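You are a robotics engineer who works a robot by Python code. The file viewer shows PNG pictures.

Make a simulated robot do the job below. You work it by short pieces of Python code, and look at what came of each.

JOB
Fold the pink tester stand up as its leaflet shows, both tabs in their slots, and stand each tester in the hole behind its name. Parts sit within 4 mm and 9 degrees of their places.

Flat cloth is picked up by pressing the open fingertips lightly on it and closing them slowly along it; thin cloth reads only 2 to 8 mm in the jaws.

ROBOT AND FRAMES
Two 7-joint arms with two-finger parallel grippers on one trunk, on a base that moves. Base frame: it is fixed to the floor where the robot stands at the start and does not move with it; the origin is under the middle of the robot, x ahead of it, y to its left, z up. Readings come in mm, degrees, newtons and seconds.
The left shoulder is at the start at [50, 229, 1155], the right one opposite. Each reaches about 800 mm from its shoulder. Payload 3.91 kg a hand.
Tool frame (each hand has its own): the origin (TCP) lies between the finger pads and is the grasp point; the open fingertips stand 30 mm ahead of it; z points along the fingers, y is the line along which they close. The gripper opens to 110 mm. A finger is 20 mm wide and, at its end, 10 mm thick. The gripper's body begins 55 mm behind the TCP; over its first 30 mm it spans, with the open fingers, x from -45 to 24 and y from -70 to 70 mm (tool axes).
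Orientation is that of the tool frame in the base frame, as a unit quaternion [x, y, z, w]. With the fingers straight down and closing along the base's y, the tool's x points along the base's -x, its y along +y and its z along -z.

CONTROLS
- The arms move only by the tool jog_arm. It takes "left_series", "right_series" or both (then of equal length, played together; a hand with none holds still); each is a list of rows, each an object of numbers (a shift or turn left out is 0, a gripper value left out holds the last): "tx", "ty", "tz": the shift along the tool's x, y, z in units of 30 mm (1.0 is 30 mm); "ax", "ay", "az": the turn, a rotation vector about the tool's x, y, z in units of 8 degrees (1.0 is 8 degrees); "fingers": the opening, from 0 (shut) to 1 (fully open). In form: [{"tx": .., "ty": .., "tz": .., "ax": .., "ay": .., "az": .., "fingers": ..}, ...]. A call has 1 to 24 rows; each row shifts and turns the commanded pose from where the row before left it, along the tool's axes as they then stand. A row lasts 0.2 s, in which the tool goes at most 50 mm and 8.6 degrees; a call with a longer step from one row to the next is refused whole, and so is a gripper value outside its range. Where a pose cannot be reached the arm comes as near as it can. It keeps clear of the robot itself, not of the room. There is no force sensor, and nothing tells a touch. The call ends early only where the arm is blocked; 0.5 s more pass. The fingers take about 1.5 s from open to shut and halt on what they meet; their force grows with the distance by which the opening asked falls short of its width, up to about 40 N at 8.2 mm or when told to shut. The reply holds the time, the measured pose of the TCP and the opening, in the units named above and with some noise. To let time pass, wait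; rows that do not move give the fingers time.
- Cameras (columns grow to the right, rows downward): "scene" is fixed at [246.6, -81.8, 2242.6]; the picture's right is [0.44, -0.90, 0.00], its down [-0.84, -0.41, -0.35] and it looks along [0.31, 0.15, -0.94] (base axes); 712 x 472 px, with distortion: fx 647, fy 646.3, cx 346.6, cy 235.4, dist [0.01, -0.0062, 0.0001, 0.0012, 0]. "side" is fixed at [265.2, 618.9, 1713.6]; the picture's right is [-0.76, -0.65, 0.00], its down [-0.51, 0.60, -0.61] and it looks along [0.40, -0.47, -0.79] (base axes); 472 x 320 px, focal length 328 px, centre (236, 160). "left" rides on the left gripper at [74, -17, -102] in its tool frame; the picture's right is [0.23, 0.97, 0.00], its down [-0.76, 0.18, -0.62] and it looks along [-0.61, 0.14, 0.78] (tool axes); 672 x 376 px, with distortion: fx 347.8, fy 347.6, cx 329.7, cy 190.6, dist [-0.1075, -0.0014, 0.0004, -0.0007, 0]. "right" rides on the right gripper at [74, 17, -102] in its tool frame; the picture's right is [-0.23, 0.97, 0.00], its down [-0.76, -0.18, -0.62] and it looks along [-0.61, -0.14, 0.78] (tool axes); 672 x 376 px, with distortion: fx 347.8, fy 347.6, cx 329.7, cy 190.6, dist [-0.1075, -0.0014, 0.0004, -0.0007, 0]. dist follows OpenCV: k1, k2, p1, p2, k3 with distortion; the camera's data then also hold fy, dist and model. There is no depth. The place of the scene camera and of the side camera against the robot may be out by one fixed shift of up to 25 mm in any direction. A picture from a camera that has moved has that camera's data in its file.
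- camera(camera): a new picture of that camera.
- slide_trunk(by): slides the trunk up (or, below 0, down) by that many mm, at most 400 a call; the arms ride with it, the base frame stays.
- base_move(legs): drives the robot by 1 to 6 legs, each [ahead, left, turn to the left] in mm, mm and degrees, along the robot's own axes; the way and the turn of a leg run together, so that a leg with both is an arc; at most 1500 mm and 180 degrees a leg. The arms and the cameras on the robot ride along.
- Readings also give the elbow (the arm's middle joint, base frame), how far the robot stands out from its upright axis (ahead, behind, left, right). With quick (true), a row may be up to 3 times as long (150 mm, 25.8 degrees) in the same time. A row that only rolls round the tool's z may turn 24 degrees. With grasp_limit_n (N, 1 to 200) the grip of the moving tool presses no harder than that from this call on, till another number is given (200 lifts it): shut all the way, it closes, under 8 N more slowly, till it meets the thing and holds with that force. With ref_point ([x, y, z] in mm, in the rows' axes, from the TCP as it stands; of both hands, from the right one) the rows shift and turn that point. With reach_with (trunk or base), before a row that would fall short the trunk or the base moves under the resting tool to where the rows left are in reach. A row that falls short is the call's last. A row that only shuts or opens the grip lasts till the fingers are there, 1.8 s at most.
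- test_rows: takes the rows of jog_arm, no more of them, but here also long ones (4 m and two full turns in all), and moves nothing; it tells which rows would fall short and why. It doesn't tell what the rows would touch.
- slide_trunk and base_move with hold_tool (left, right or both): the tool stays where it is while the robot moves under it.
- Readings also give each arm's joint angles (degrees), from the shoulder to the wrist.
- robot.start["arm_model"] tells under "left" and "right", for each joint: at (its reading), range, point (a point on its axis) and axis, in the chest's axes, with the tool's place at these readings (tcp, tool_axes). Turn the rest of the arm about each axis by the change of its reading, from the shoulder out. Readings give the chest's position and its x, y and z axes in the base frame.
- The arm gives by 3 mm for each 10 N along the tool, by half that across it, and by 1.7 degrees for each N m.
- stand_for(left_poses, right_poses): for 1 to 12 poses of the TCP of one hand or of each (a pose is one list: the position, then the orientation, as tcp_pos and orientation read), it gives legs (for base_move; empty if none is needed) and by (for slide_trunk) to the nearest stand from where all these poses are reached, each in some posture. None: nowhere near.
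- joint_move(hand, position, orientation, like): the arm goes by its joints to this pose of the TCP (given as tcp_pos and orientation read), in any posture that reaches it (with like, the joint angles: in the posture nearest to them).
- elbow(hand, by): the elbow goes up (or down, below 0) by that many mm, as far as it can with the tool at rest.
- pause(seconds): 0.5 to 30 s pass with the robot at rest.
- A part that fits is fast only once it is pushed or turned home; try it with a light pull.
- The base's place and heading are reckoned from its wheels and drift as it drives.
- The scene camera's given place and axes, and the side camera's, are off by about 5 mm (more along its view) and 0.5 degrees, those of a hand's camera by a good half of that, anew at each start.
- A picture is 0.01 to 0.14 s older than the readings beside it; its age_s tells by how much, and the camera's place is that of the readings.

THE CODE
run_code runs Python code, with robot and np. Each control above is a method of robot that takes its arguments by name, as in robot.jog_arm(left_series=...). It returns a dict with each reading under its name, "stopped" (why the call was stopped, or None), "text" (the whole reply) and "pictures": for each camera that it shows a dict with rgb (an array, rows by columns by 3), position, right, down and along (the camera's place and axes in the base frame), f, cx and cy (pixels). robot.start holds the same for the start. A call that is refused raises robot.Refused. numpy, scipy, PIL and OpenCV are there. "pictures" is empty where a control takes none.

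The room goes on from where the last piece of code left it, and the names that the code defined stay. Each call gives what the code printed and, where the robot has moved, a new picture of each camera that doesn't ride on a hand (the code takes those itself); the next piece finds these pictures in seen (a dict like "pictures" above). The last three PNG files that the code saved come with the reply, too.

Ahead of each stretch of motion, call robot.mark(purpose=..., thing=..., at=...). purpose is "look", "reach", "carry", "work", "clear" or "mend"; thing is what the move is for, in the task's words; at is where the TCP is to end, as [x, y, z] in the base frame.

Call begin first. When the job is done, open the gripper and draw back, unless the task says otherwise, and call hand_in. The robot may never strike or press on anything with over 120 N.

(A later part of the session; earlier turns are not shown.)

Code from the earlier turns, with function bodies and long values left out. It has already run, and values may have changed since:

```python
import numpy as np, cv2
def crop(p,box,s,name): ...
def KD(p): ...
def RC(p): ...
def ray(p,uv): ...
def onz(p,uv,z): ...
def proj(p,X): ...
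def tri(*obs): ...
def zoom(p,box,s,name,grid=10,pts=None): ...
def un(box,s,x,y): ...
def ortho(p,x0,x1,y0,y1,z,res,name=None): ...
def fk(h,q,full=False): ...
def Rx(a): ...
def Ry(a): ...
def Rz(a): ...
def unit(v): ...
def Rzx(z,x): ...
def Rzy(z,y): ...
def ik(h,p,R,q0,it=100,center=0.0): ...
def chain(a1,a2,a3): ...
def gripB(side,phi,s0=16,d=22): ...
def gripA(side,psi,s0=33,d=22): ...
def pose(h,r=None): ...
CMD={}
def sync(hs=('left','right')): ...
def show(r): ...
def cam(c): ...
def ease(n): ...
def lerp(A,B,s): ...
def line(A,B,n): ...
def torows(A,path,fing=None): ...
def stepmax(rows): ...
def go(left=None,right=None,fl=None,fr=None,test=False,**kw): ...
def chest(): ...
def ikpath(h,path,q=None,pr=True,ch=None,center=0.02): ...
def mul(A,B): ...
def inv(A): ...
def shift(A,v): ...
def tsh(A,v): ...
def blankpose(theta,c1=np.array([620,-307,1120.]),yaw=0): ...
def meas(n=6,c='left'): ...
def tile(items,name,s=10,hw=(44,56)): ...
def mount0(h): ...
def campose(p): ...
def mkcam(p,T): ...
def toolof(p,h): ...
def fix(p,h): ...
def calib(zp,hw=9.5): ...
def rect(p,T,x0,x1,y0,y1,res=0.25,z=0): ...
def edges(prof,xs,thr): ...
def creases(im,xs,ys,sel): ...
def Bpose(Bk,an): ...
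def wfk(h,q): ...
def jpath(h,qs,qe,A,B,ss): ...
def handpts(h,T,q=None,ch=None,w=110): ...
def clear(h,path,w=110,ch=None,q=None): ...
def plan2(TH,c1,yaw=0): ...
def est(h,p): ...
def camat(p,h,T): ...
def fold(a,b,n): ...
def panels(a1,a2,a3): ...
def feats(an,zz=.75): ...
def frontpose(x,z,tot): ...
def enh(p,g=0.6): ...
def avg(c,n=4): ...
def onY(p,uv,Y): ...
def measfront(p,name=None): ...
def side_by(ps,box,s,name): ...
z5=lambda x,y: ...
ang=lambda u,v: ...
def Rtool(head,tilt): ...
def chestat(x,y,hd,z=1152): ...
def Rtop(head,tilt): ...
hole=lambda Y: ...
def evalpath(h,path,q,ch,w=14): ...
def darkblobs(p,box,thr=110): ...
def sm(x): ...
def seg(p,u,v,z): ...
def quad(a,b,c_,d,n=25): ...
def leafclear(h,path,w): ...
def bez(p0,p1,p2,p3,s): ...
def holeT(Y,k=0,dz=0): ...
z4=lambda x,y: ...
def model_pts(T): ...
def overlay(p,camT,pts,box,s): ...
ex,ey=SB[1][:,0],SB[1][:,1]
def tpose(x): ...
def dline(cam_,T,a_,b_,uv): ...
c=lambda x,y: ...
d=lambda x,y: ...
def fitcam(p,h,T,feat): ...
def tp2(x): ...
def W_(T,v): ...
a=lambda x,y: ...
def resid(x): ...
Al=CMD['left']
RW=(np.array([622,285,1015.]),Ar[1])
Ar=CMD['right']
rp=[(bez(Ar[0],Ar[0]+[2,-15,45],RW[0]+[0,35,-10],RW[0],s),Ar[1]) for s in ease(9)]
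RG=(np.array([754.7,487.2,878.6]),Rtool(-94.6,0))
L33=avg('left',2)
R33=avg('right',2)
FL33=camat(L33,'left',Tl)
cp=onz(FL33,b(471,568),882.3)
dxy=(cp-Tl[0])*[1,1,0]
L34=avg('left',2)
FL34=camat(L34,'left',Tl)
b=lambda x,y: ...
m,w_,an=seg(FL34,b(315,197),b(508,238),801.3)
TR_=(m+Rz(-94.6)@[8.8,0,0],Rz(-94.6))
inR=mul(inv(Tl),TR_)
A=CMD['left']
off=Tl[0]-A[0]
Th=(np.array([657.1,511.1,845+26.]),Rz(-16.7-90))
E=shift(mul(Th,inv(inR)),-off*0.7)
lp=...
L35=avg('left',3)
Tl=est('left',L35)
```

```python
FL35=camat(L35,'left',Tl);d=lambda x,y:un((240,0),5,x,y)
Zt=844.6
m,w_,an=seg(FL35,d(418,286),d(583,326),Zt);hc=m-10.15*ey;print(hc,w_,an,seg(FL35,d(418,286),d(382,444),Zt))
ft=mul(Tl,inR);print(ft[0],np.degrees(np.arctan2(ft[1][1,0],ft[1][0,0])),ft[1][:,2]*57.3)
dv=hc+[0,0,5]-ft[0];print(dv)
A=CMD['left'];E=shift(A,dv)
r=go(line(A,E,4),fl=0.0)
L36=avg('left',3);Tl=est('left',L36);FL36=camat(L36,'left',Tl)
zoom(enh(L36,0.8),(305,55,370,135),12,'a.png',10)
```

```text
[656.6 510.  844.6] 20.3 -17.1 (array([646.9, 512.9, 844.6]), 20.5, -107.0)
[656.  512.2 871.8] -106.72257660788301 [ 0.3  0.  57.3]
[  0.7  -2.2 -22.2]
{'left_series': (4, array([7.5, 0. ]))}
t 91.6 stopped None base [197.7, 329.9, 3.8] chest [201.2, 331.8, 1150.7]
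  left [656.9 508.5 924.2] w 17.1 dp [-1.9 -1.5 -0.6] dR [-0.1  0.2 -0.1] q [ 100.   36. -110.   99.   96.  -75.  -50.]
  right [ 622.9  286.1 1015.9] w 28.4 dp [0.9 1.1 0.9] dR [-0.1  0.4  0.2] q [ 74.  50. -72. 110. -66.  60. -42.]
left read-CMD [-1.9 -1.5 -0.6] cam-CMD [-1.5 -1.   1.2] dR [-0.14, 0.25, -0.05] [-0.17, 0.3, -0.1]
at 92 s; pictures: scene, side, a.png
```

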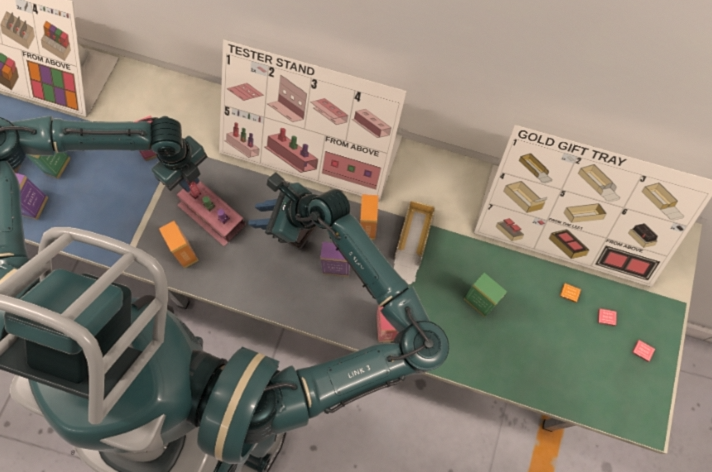

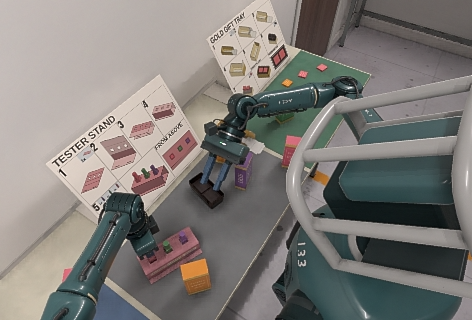

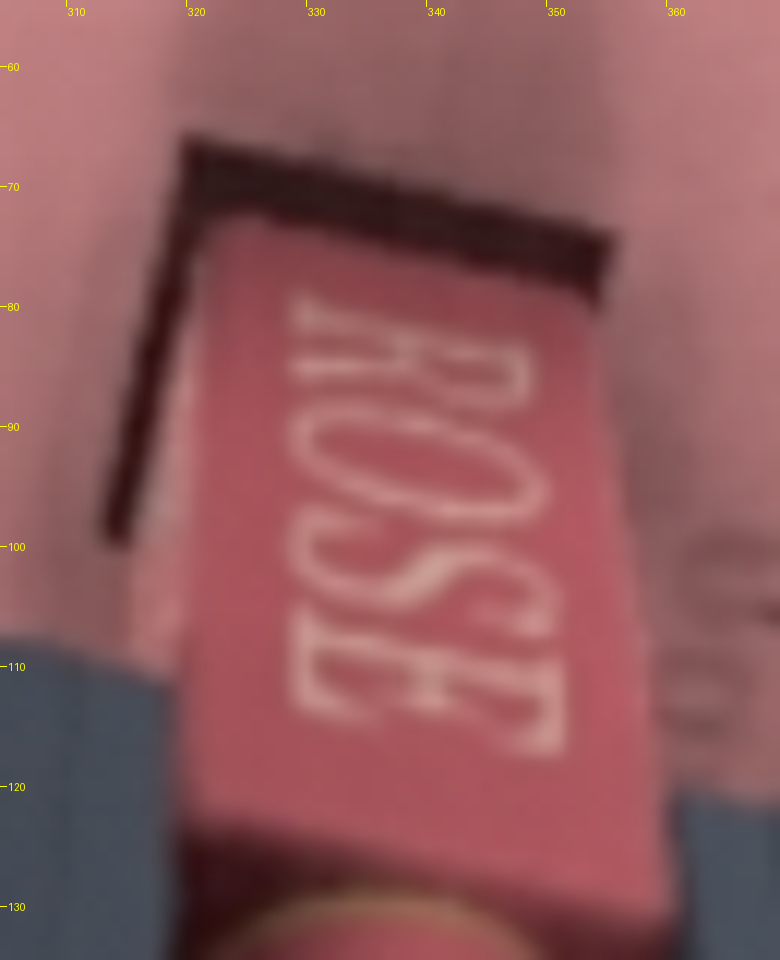

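```python
a=lambda x,y:un((305,55),12,x,y)
ft=mul(Tl,inR)
h_,w_,an=seg(FL36,a(182,130),a(620,232),Zt);f_,fw,fa_=seg(FL36,a(210,208),a(592,292),ft[0][2])
off=(f_-8.75*ey)-(h_-10.15*ey);print(ft[0],w_,an,fw,fa_,np.array([off@ex,off@ey]))
A=CMD['left'];c0=shift(A,-off*[1,1,0])
assert np.linalg.norm(off[:2])<2
r=go([shift(c0,[0,0,-d_]) for d_ in(1.5,4,7,10)],fl=0.0)
L37=avg('left',2);Tl=est('left',L37)
zoom(enh(L37,0.8),(305,55,370,135),10,'a.png',10)
```

```text
[656.7 509.  849.4] 20.3 -16.8 17.4 -16.2 [0.3 0. ]
{'left_series': (4, array([3., 0.]))}
t 92.6 stopped None base [197.7, 329.9, 3.8] chest [201.3, 331.8, 1150.7]
  left [656.2 507.8 916.3] w 17.1 dp [-2.3 -2.2  1.5] dR [ 0.   0.2 -0.1] q [  99.   35. -110.   99.   96.  -74.  -49.]
  right [ 622.9  286.4 1015.6] w 28.4 dp [0.9 1.4 0.6] dR [-0.1  0.4  0.2] q [ 74.  50. -72. 110. -66.  60. -42.]
left read-CMD [-2.3 -2.2  1.5] cam-CMD [-2.  -1.3 -0.5] dR [0.02, 0.22, -0.06] [0.04, 0.42, -0.04]
at 93 s; pictures: scene, side, a.png
```

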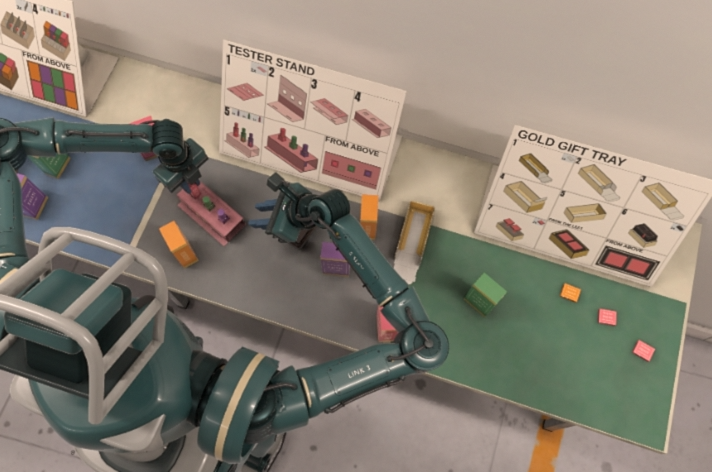

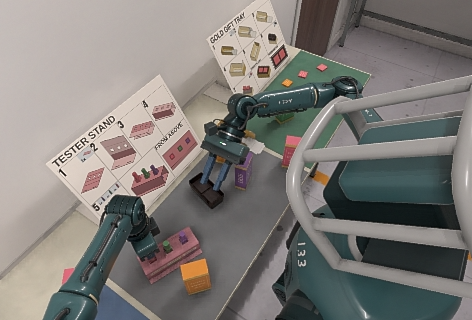

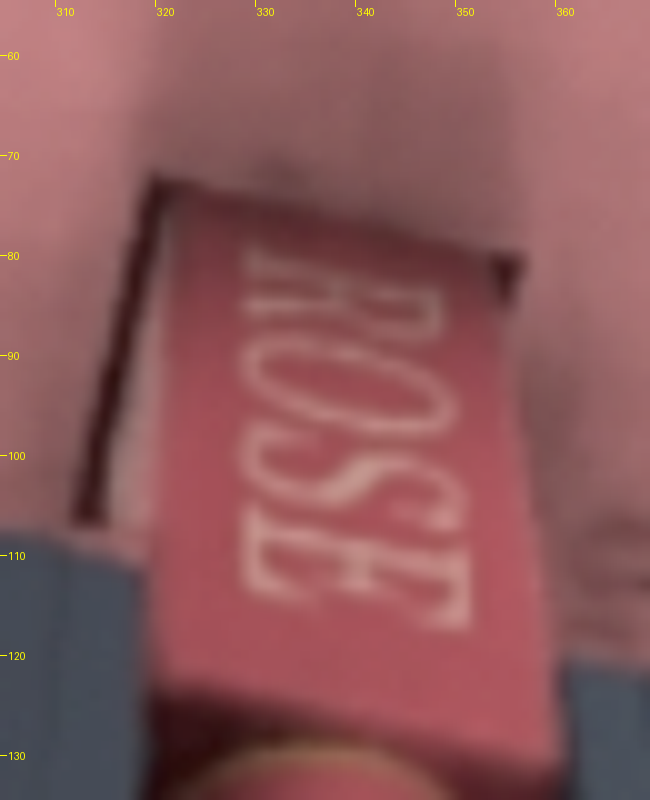

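```python
A=CMD['left'];E=shift(A,[0.2,0.3,-37.3])
r=go([lerp(A,E,s) for s in(0.2,0.45,0.7,0.87,0.96,1)],fl=0.0)
L38=avg('left',2);R38=cam('right');Tl=est('left',L38)
zoom(enh(L38,0.8),(240,10,440,230),4.5,'a.png',20);side_by([R33,R38],(310,0,450,140),5,'b.png')
```

```text
{'left_series': (6, array([9.3, 0. ]))}
t 94.0 stopped None base [197.8, 329.9, 3.8] chest [201.1, 330.6, 1149.7]
  left [656.7 508.9 878.9] w 17.1 dp [-2.  -1.4  1.4] dR [-0.1  0.2 -0.1] q [  96.   34. -112.   97.   93.  -70.  -49.]
  right [ 622.7  286.4 1015.9] w 28.4 dp [0.7 1.4 0.9] dR [-0.1  0.4  0.2] q [ 74.  50. -72. 110. -66.  61. -42.]
left read-CMD [-2.  -1.4  1.4] cam-CMD [-2.5 -1.8  2.6] dR [-0.14, 0.25, -0.05] [-0.12, 0.35, -0.05]
at 94 s; pictures: scene, side, a.png, b.png
```

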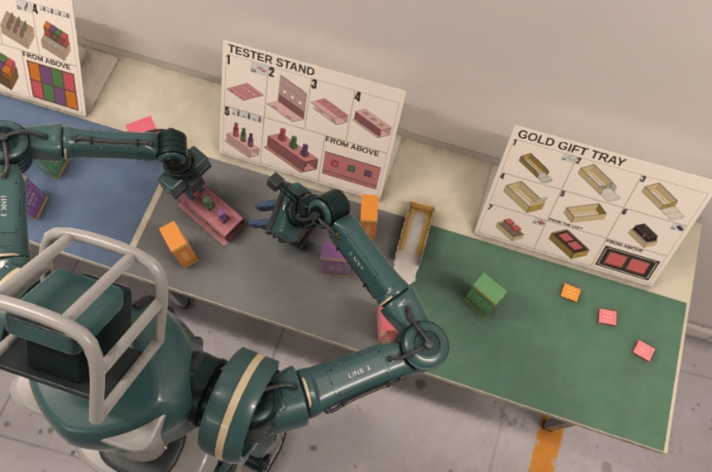

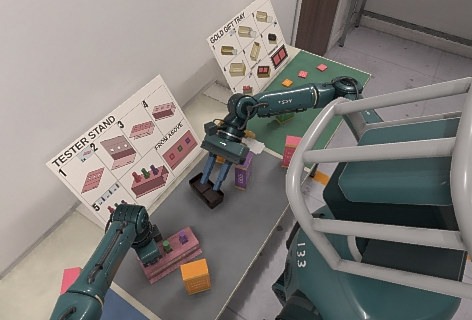

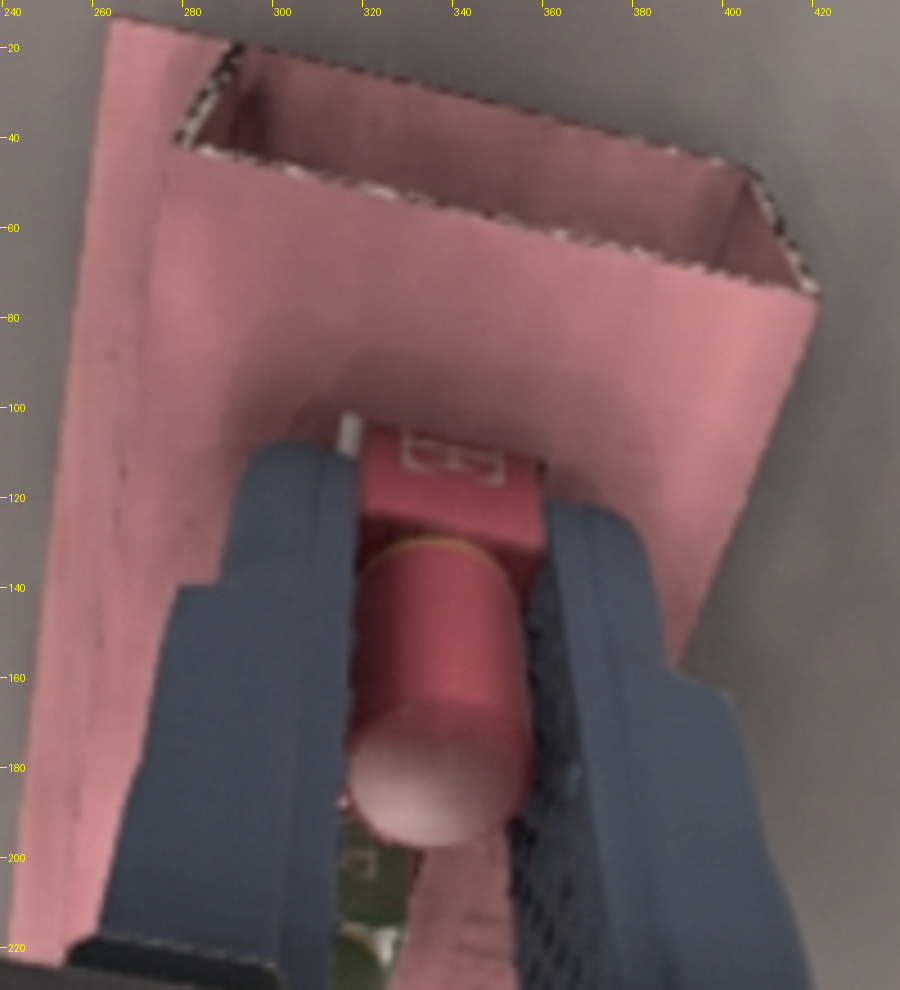

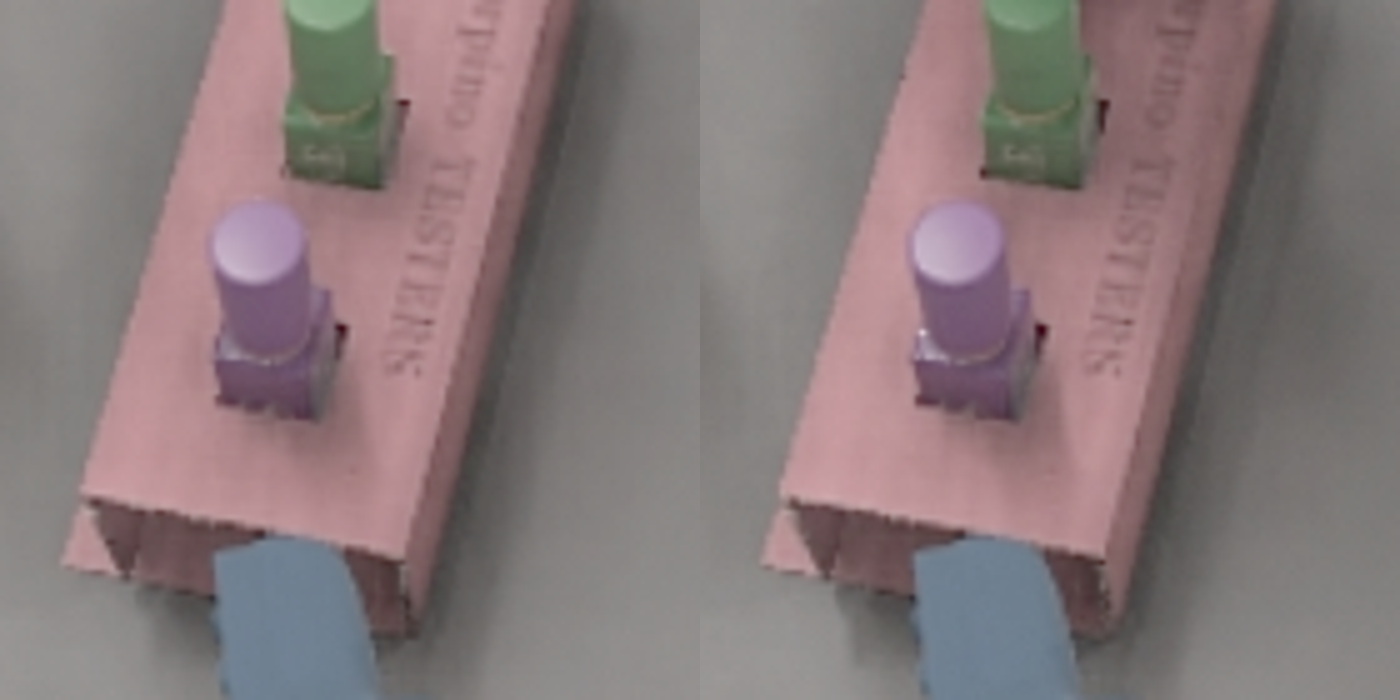

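```python
A=CMD['left'];LW=(np.array([585,555,1015.]),Rtool(-50,0))
lp=[(bez(A[0],A[0]+[0,0,125],LW[0]+[35,-20,0],LW[0],s),lerp(A,LW,sm(s*1.25-0.25))[1]) for s in ease(14)]
clear('left',lp,110);print(np.array([T[0] for T in lp[:6]]))
robot.mark(purpose='clear',thing='ROSE tester',at=LW[0].round().tolist())
r=go([shift(A,[0,0,1])],fl=0.28)
r=go(lp,[CMD['right']]*14,fl=[0.28]*5+[1.0]*9,fr=1.0)
L39=avg('left',4);R39=avg('right',3);Tl=est('left',L39);Tr=est('right',R39)
zoom(L39,(0,0,672,376),2,'a.png',50);zoom(R39,(250,0,480,150),5,'b.png',20)
```

```text
left {'amber': (27, 0), 'pinkbox': (70, 0)} q [ 116.   50. -110.  117.  105.  -83.    9.]
[[658.6 510.4 885.9]
 [658.1 510.7 903.6]
 [656.1 512.  927.9]
 [652.5 514.2 949.7]
 [647.7 517.2 967.6]
 [641.8 520.9 981.9]]
{'left_series': (1, array([1., 0.]))}
t 94.8 stopped None base [197.7, 329.9, 3.8] chest [201.3, 330.6, 1149.7]
  left [656.7 508.7 878.8] w 30.8 dp [-2.  -1.6  0.3] dR [ 0.   0.2 -0.1] q [  96.   34. -112.   97.   93.  -71.  -49.]
  right [ 622.8  286.4 1015.7] w 28.4 dp [0.8 1.4 0.7] dR [-0.1  0.4  0.2] q [ 74.  50. -72. 110. -66.  61. -42.]
{'left_series': (14, array([24.4,  9.1])), 'right_series': (14, array([0., 0.]))}
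Traceback (most recent call last):
  File "code91", line 7, in <module>
    r=go(lp,[CMD['right']]*14,fl=[0.28]*5+[1.0]*9,fr=1.0)
  File "code12", line 32, in go
    r=robot.jog_arm(**args,**kw)
Refused: row 8 steps farther than a row can; nothing moved
at 95 s; pictures: scene, side
```

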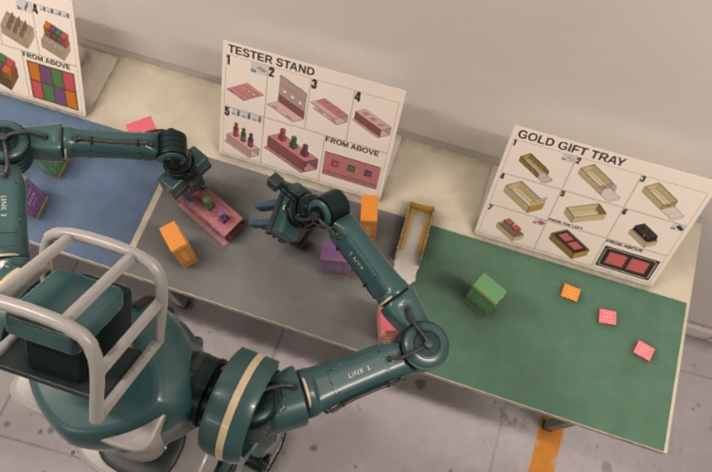

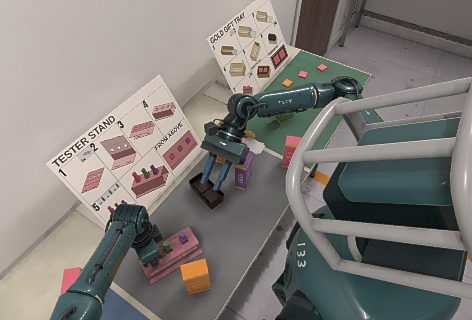

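```python
A=CMD['left'];LW=(np.array([585,555,1015.]),Rtool(-50,0))
lp=[(bez(A[0],A[0]+[0,0,125],LW[0]+[35,-20,0],LW[0],s),lerp(A,LW,sm(s*1.2-0.2))[1]) for s in ease(17)]
for p in lp: print(np.round(p[0],1))
robot.mark(purpose='clear',thing='ROSE tester',at=LW[0].round().tolist())
r=go(lp,[CMD['right']]*17,fl=[0.28]*6+[1.0]*11,fr=1.0)
L39=avg('left',4);R39=avg('right',3); zoom(L39,(0,0,672,376),2,'a.png',50); zoom(R39,(250,0,480,150),5,'b.png',20)
```

```text
[658.7 510.4 885.2]
[658.3 510.6 899.5]
[657.  511.4 919.7]
[654.7 512.8 938.6]
[651.6 514.8 954.8]
[647.7 517.3 968.6]
[643.  520.2 980.1]
[637.8 523.4 989.6]
[632.  527.  997.2]
[ 625.8  530.8 1003.1]
[ 619.2  534.8 1007.6]
[ 612.3  539.  1010.9]
[ 605.2  543.2 1013. ]
[ 598.   547.4 1014.3]
[ 591.3  551.4 1014.9]
[ 586.9  553.9 1015. ]
[ 585.  555. 1015.]
{'left_series': (17, array([20.2,  7. ])), 'right_series': (17, array([0., 0.]))}
t 98.5 stopped None base [197.7, 329.9, 3.8] chest [201.6, 331.1, 1154.5]
  left [ 584.2  554.9 1013.7] w 110.3 dp [-0.8 -0.1 -1.3] dR [-0.3 -0.  -0.1] q [ 115.   50. -110.  117.  104.  -83.   10.]
  right [ 622.9  286.4 1015.7] w 109.9 dp [0.9 1.4 0.7] dR [-0.1  0.4  0.2] q [ 74.  50. -72. 110. -66.  60. -42.]
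at 99 s; pictures: scene, side, a.png, b.png
```

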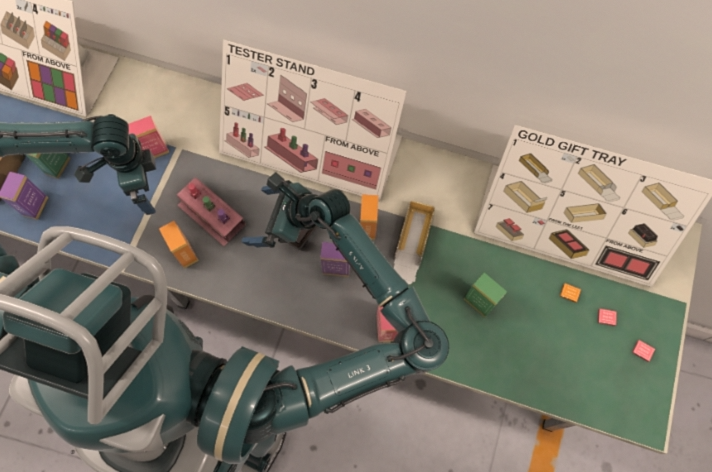

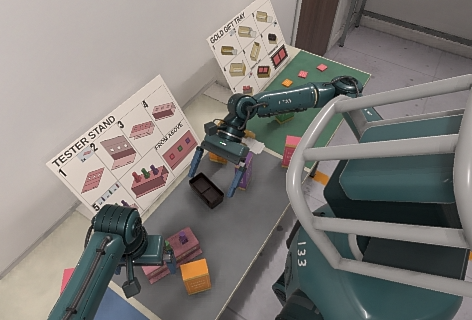

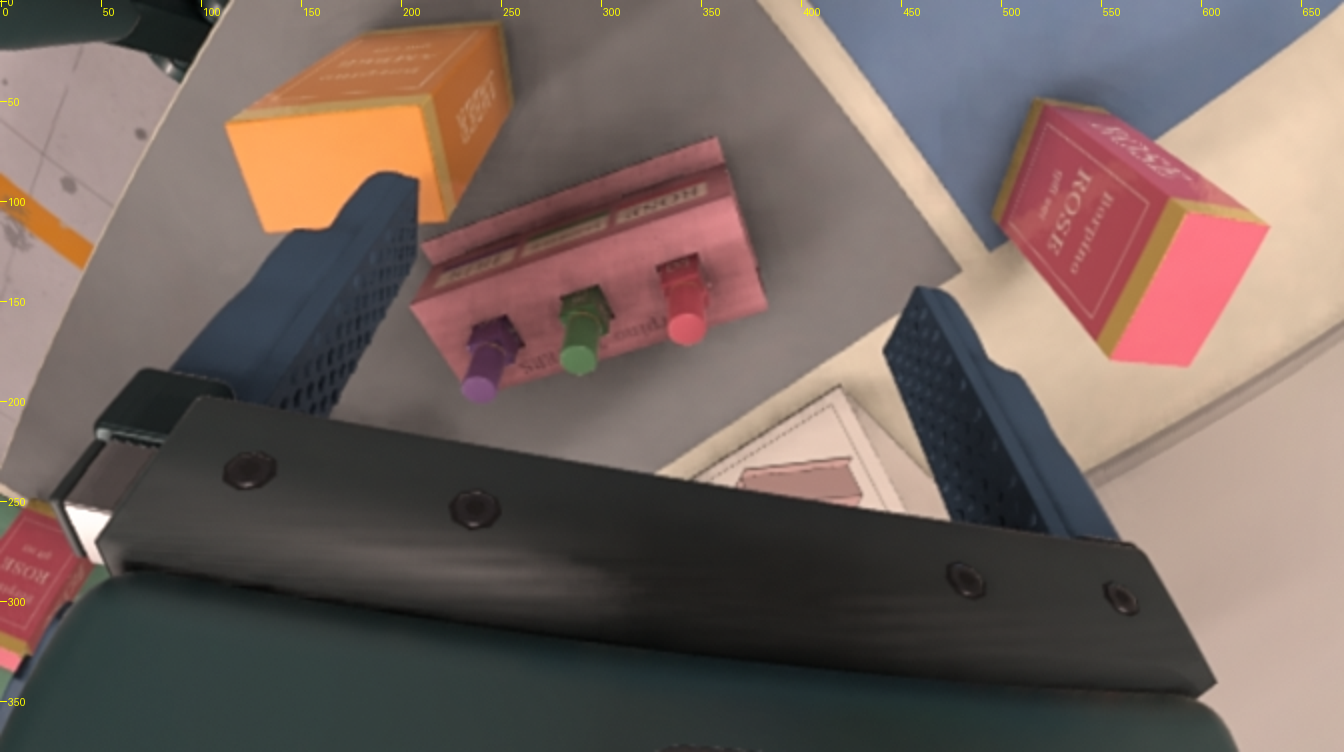

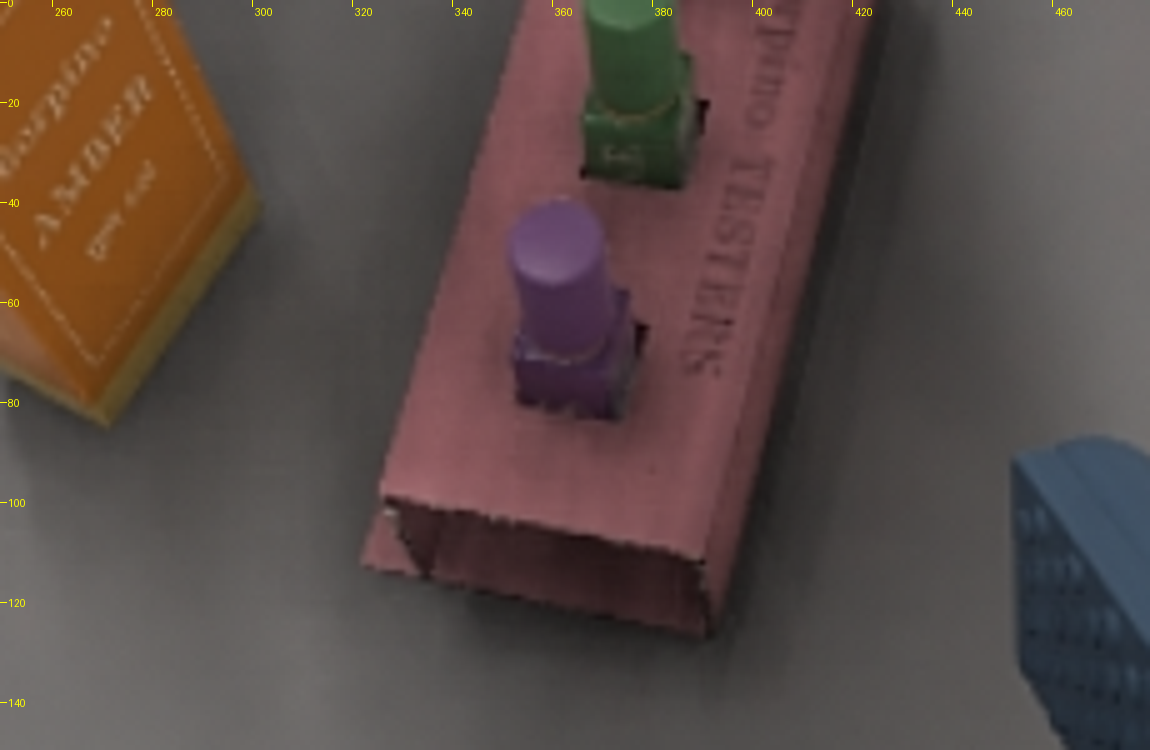

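```python
zoom(L39,(190,55,400,215),6,'a.png',20)
from PIL import Image
s0=robot.start['pictures']['scene']['rgb']; s1=avg('scene',4)
s1r=s1['rgb'] if isinstance(s1,dict) else s1
im=np.concatenate([np.asarray(s0,dtype=np.uint8),np.clip(np.asarray(s1r),0,255).astype(np.uint8)],0)
Image.fromarray(im).resize((int(712*1.6),int(944*1.6)),Image.LANCZOS).save('b.png')
zoom(s1,(150,160,270,280),8,'c.png',20)
```

```text
at 99 s; pictures: a.png, b.png, c.png
```

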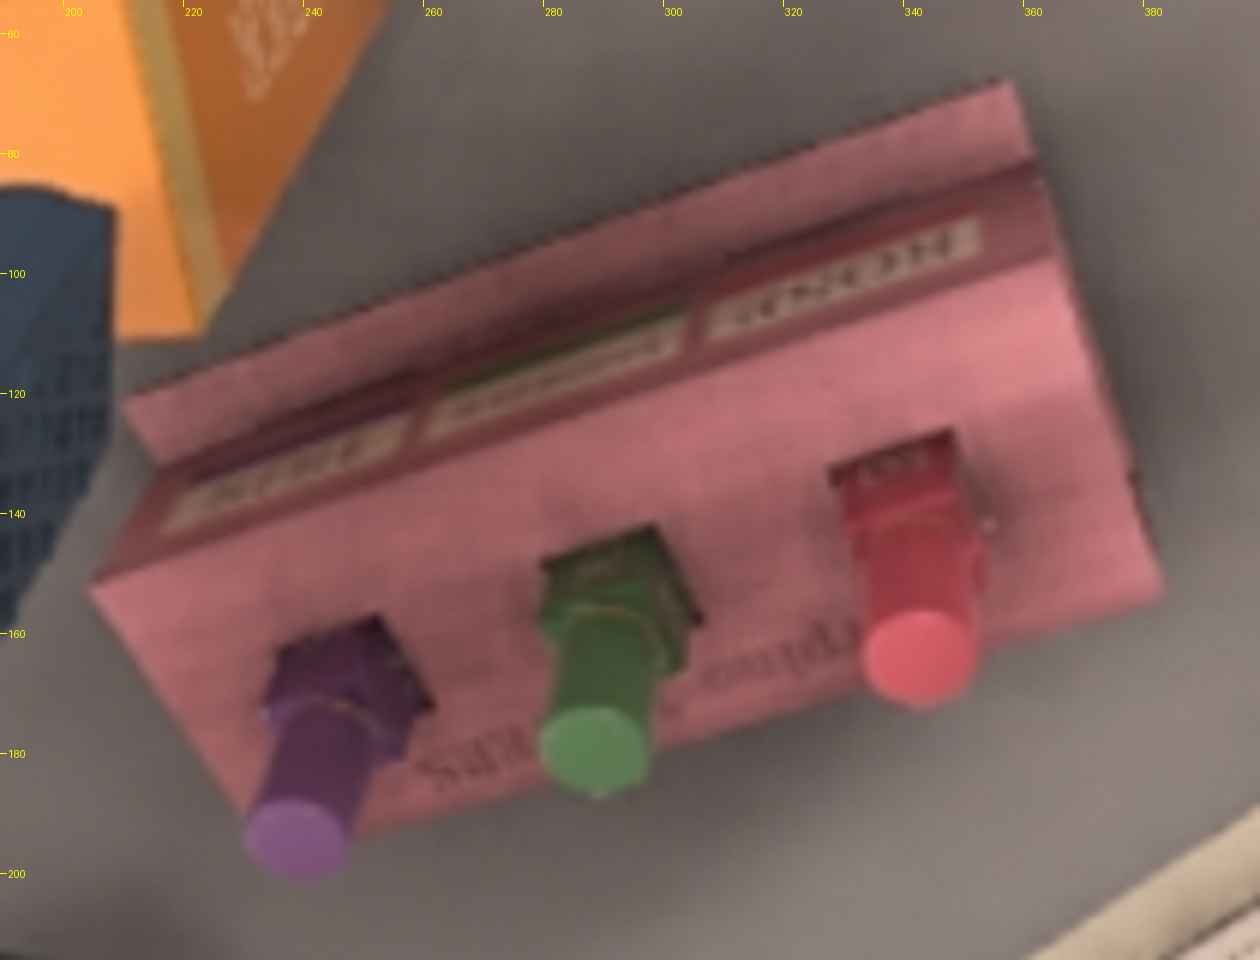

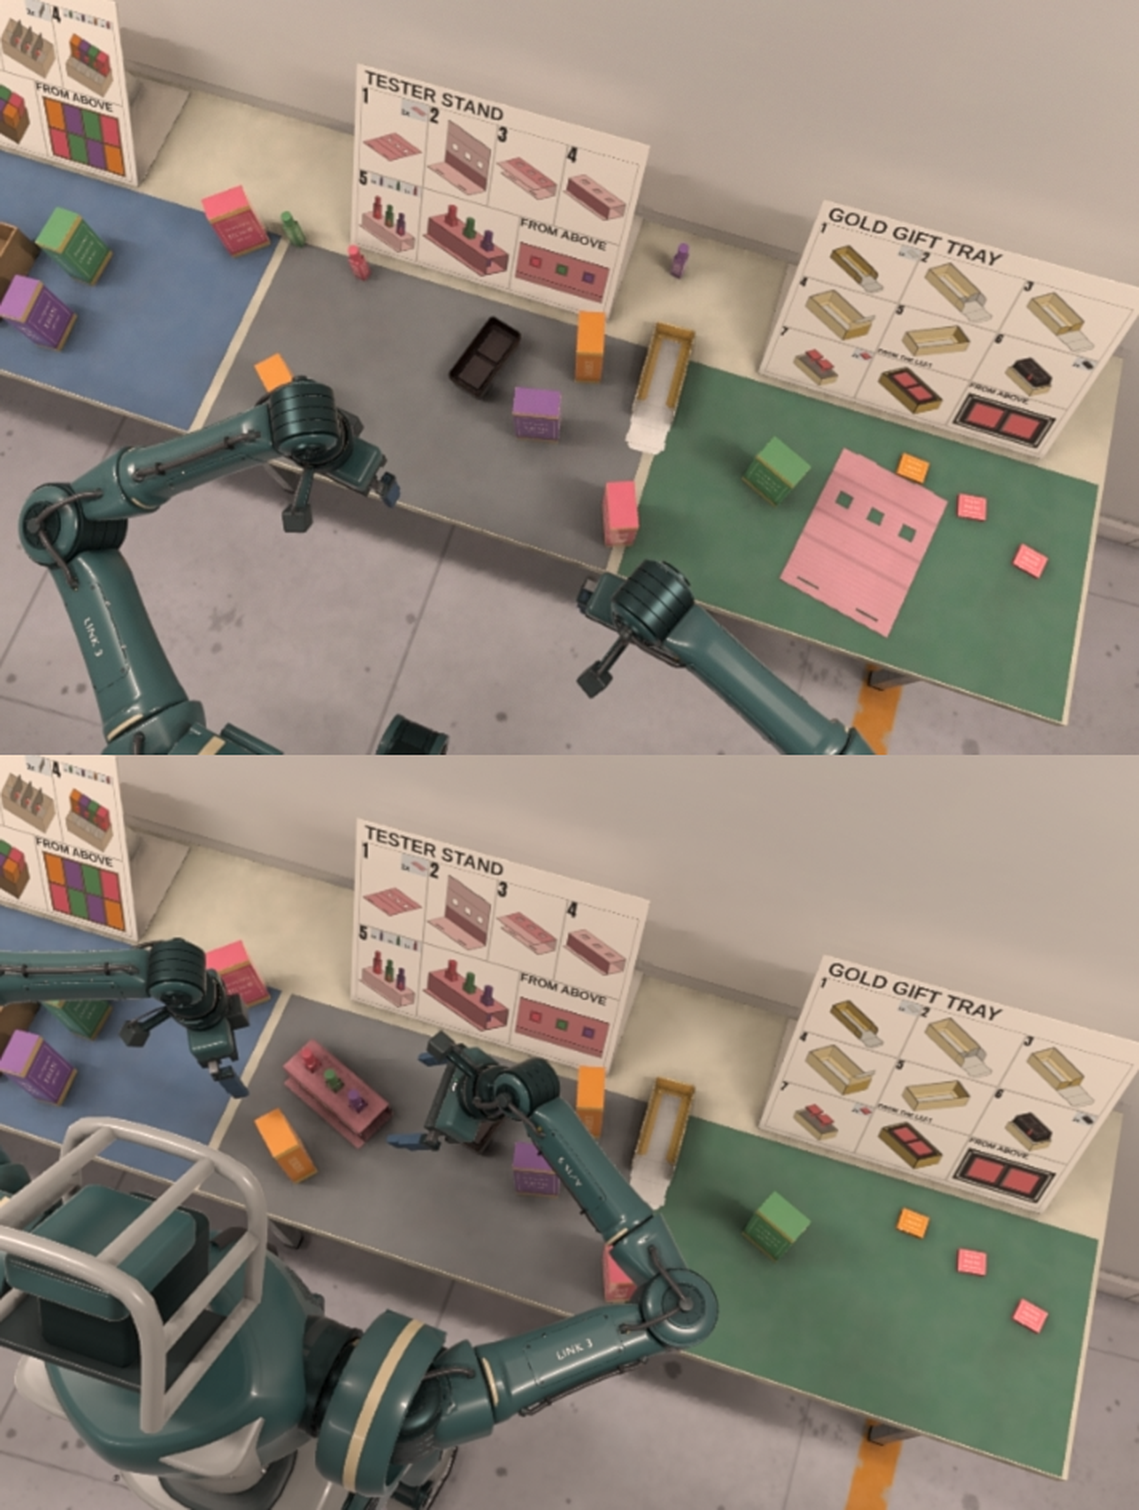

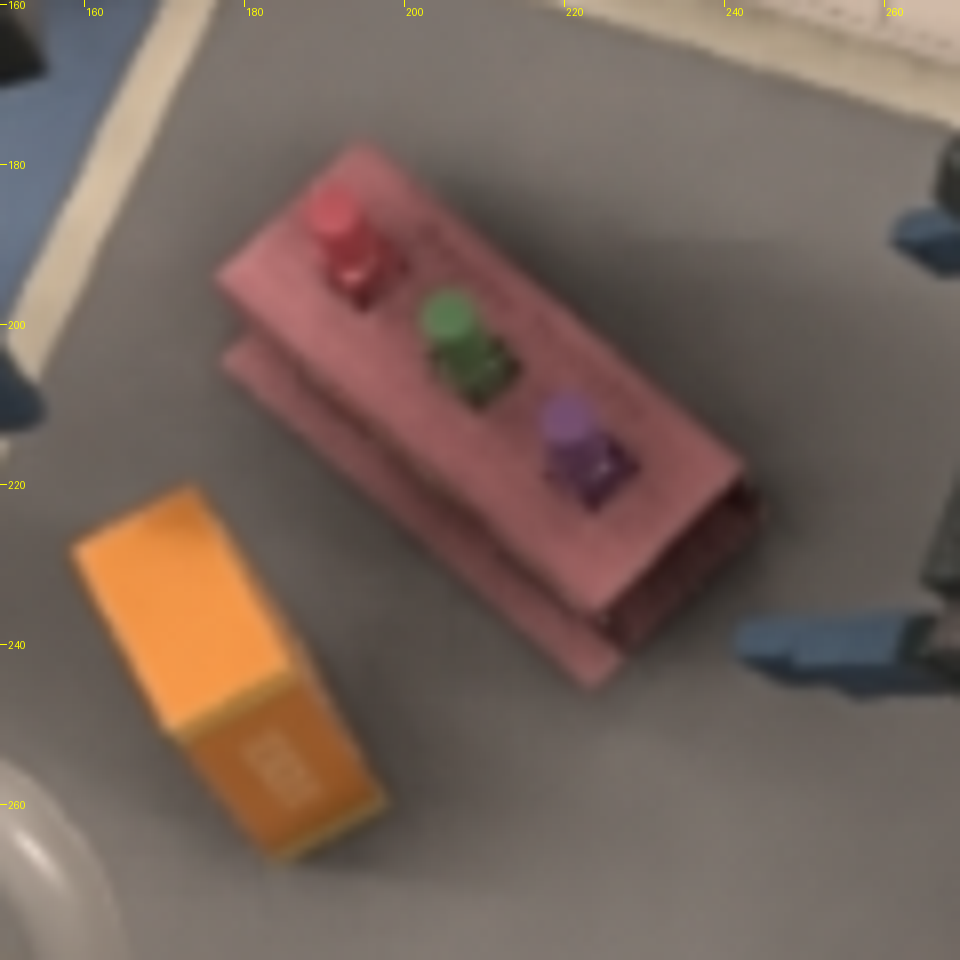

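```python
caps={'ROSE':(343,164),'JASMINE':(288.5,179),'IRIS':(239,194)}
top=[(204.5,153),(365.5,97.5),(383,154)]
T=[np.array(onz(L39,p,845)) for p in top]
print([t.round(1) for t in T])
u=(T[1]-T[0]);Ln=np.linalg.norm(u);u/=Ln; v=np.cross(u,[0,0,1.]); print('len',Ln,'yaw',np.degrees(np.arctan2(v[1],v[0])))
for k,p in caps.items():
    P=np.array(onz(L39,p,884)); d=P-(T[0]+T[1])/2
    print(k,P.round(1),'along',(d@u).round(1),'back',(d@v).round(1))
hf={'ROSE':((327.5,133),(348,126)),'JASMINE':((279.5,149),(298.5,142)),'IRIS':((235.5,162.5),(252.5,157))}
for k,(a,b) in hf.items():
    A_=np.array(onz(L39,a,845));B_=np.array(onz(L39,b,845));w=np.linalg.norm(A_-B_);d=(A_+B_)/2-(T[0]+T[1])/2
    print(k,'hole along',(d@u).round(1),'back',(d@v+w/2).round(1),'w',w.round(1))
```

```text
[array([590.8, 403. , 845. ]), array([635.4, 552.5, 845. ]), array([691.4, 534.9, 845. ])]
len 156.0492723449426 yaw -16.607460662608425
ROSE [656.2 513.3 884. ] along 46.4 back 31.2
JASMINE [641.2 468.1 884. ] along -1.1 back 29.8
IRIS [627.6 422.9 884. ] along -48.4 back 29.6
ROSE hole along 46.3 back 30.0 w 19.2
JASMINE hole along -0.6 back 30.1 w 19.3
IRIS hole along -46.8 back 28.9 w 18.2
at 99 s; pictures: none, as the robot has not moved
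```

Request:
hand_in()

```text
Handed in.
```

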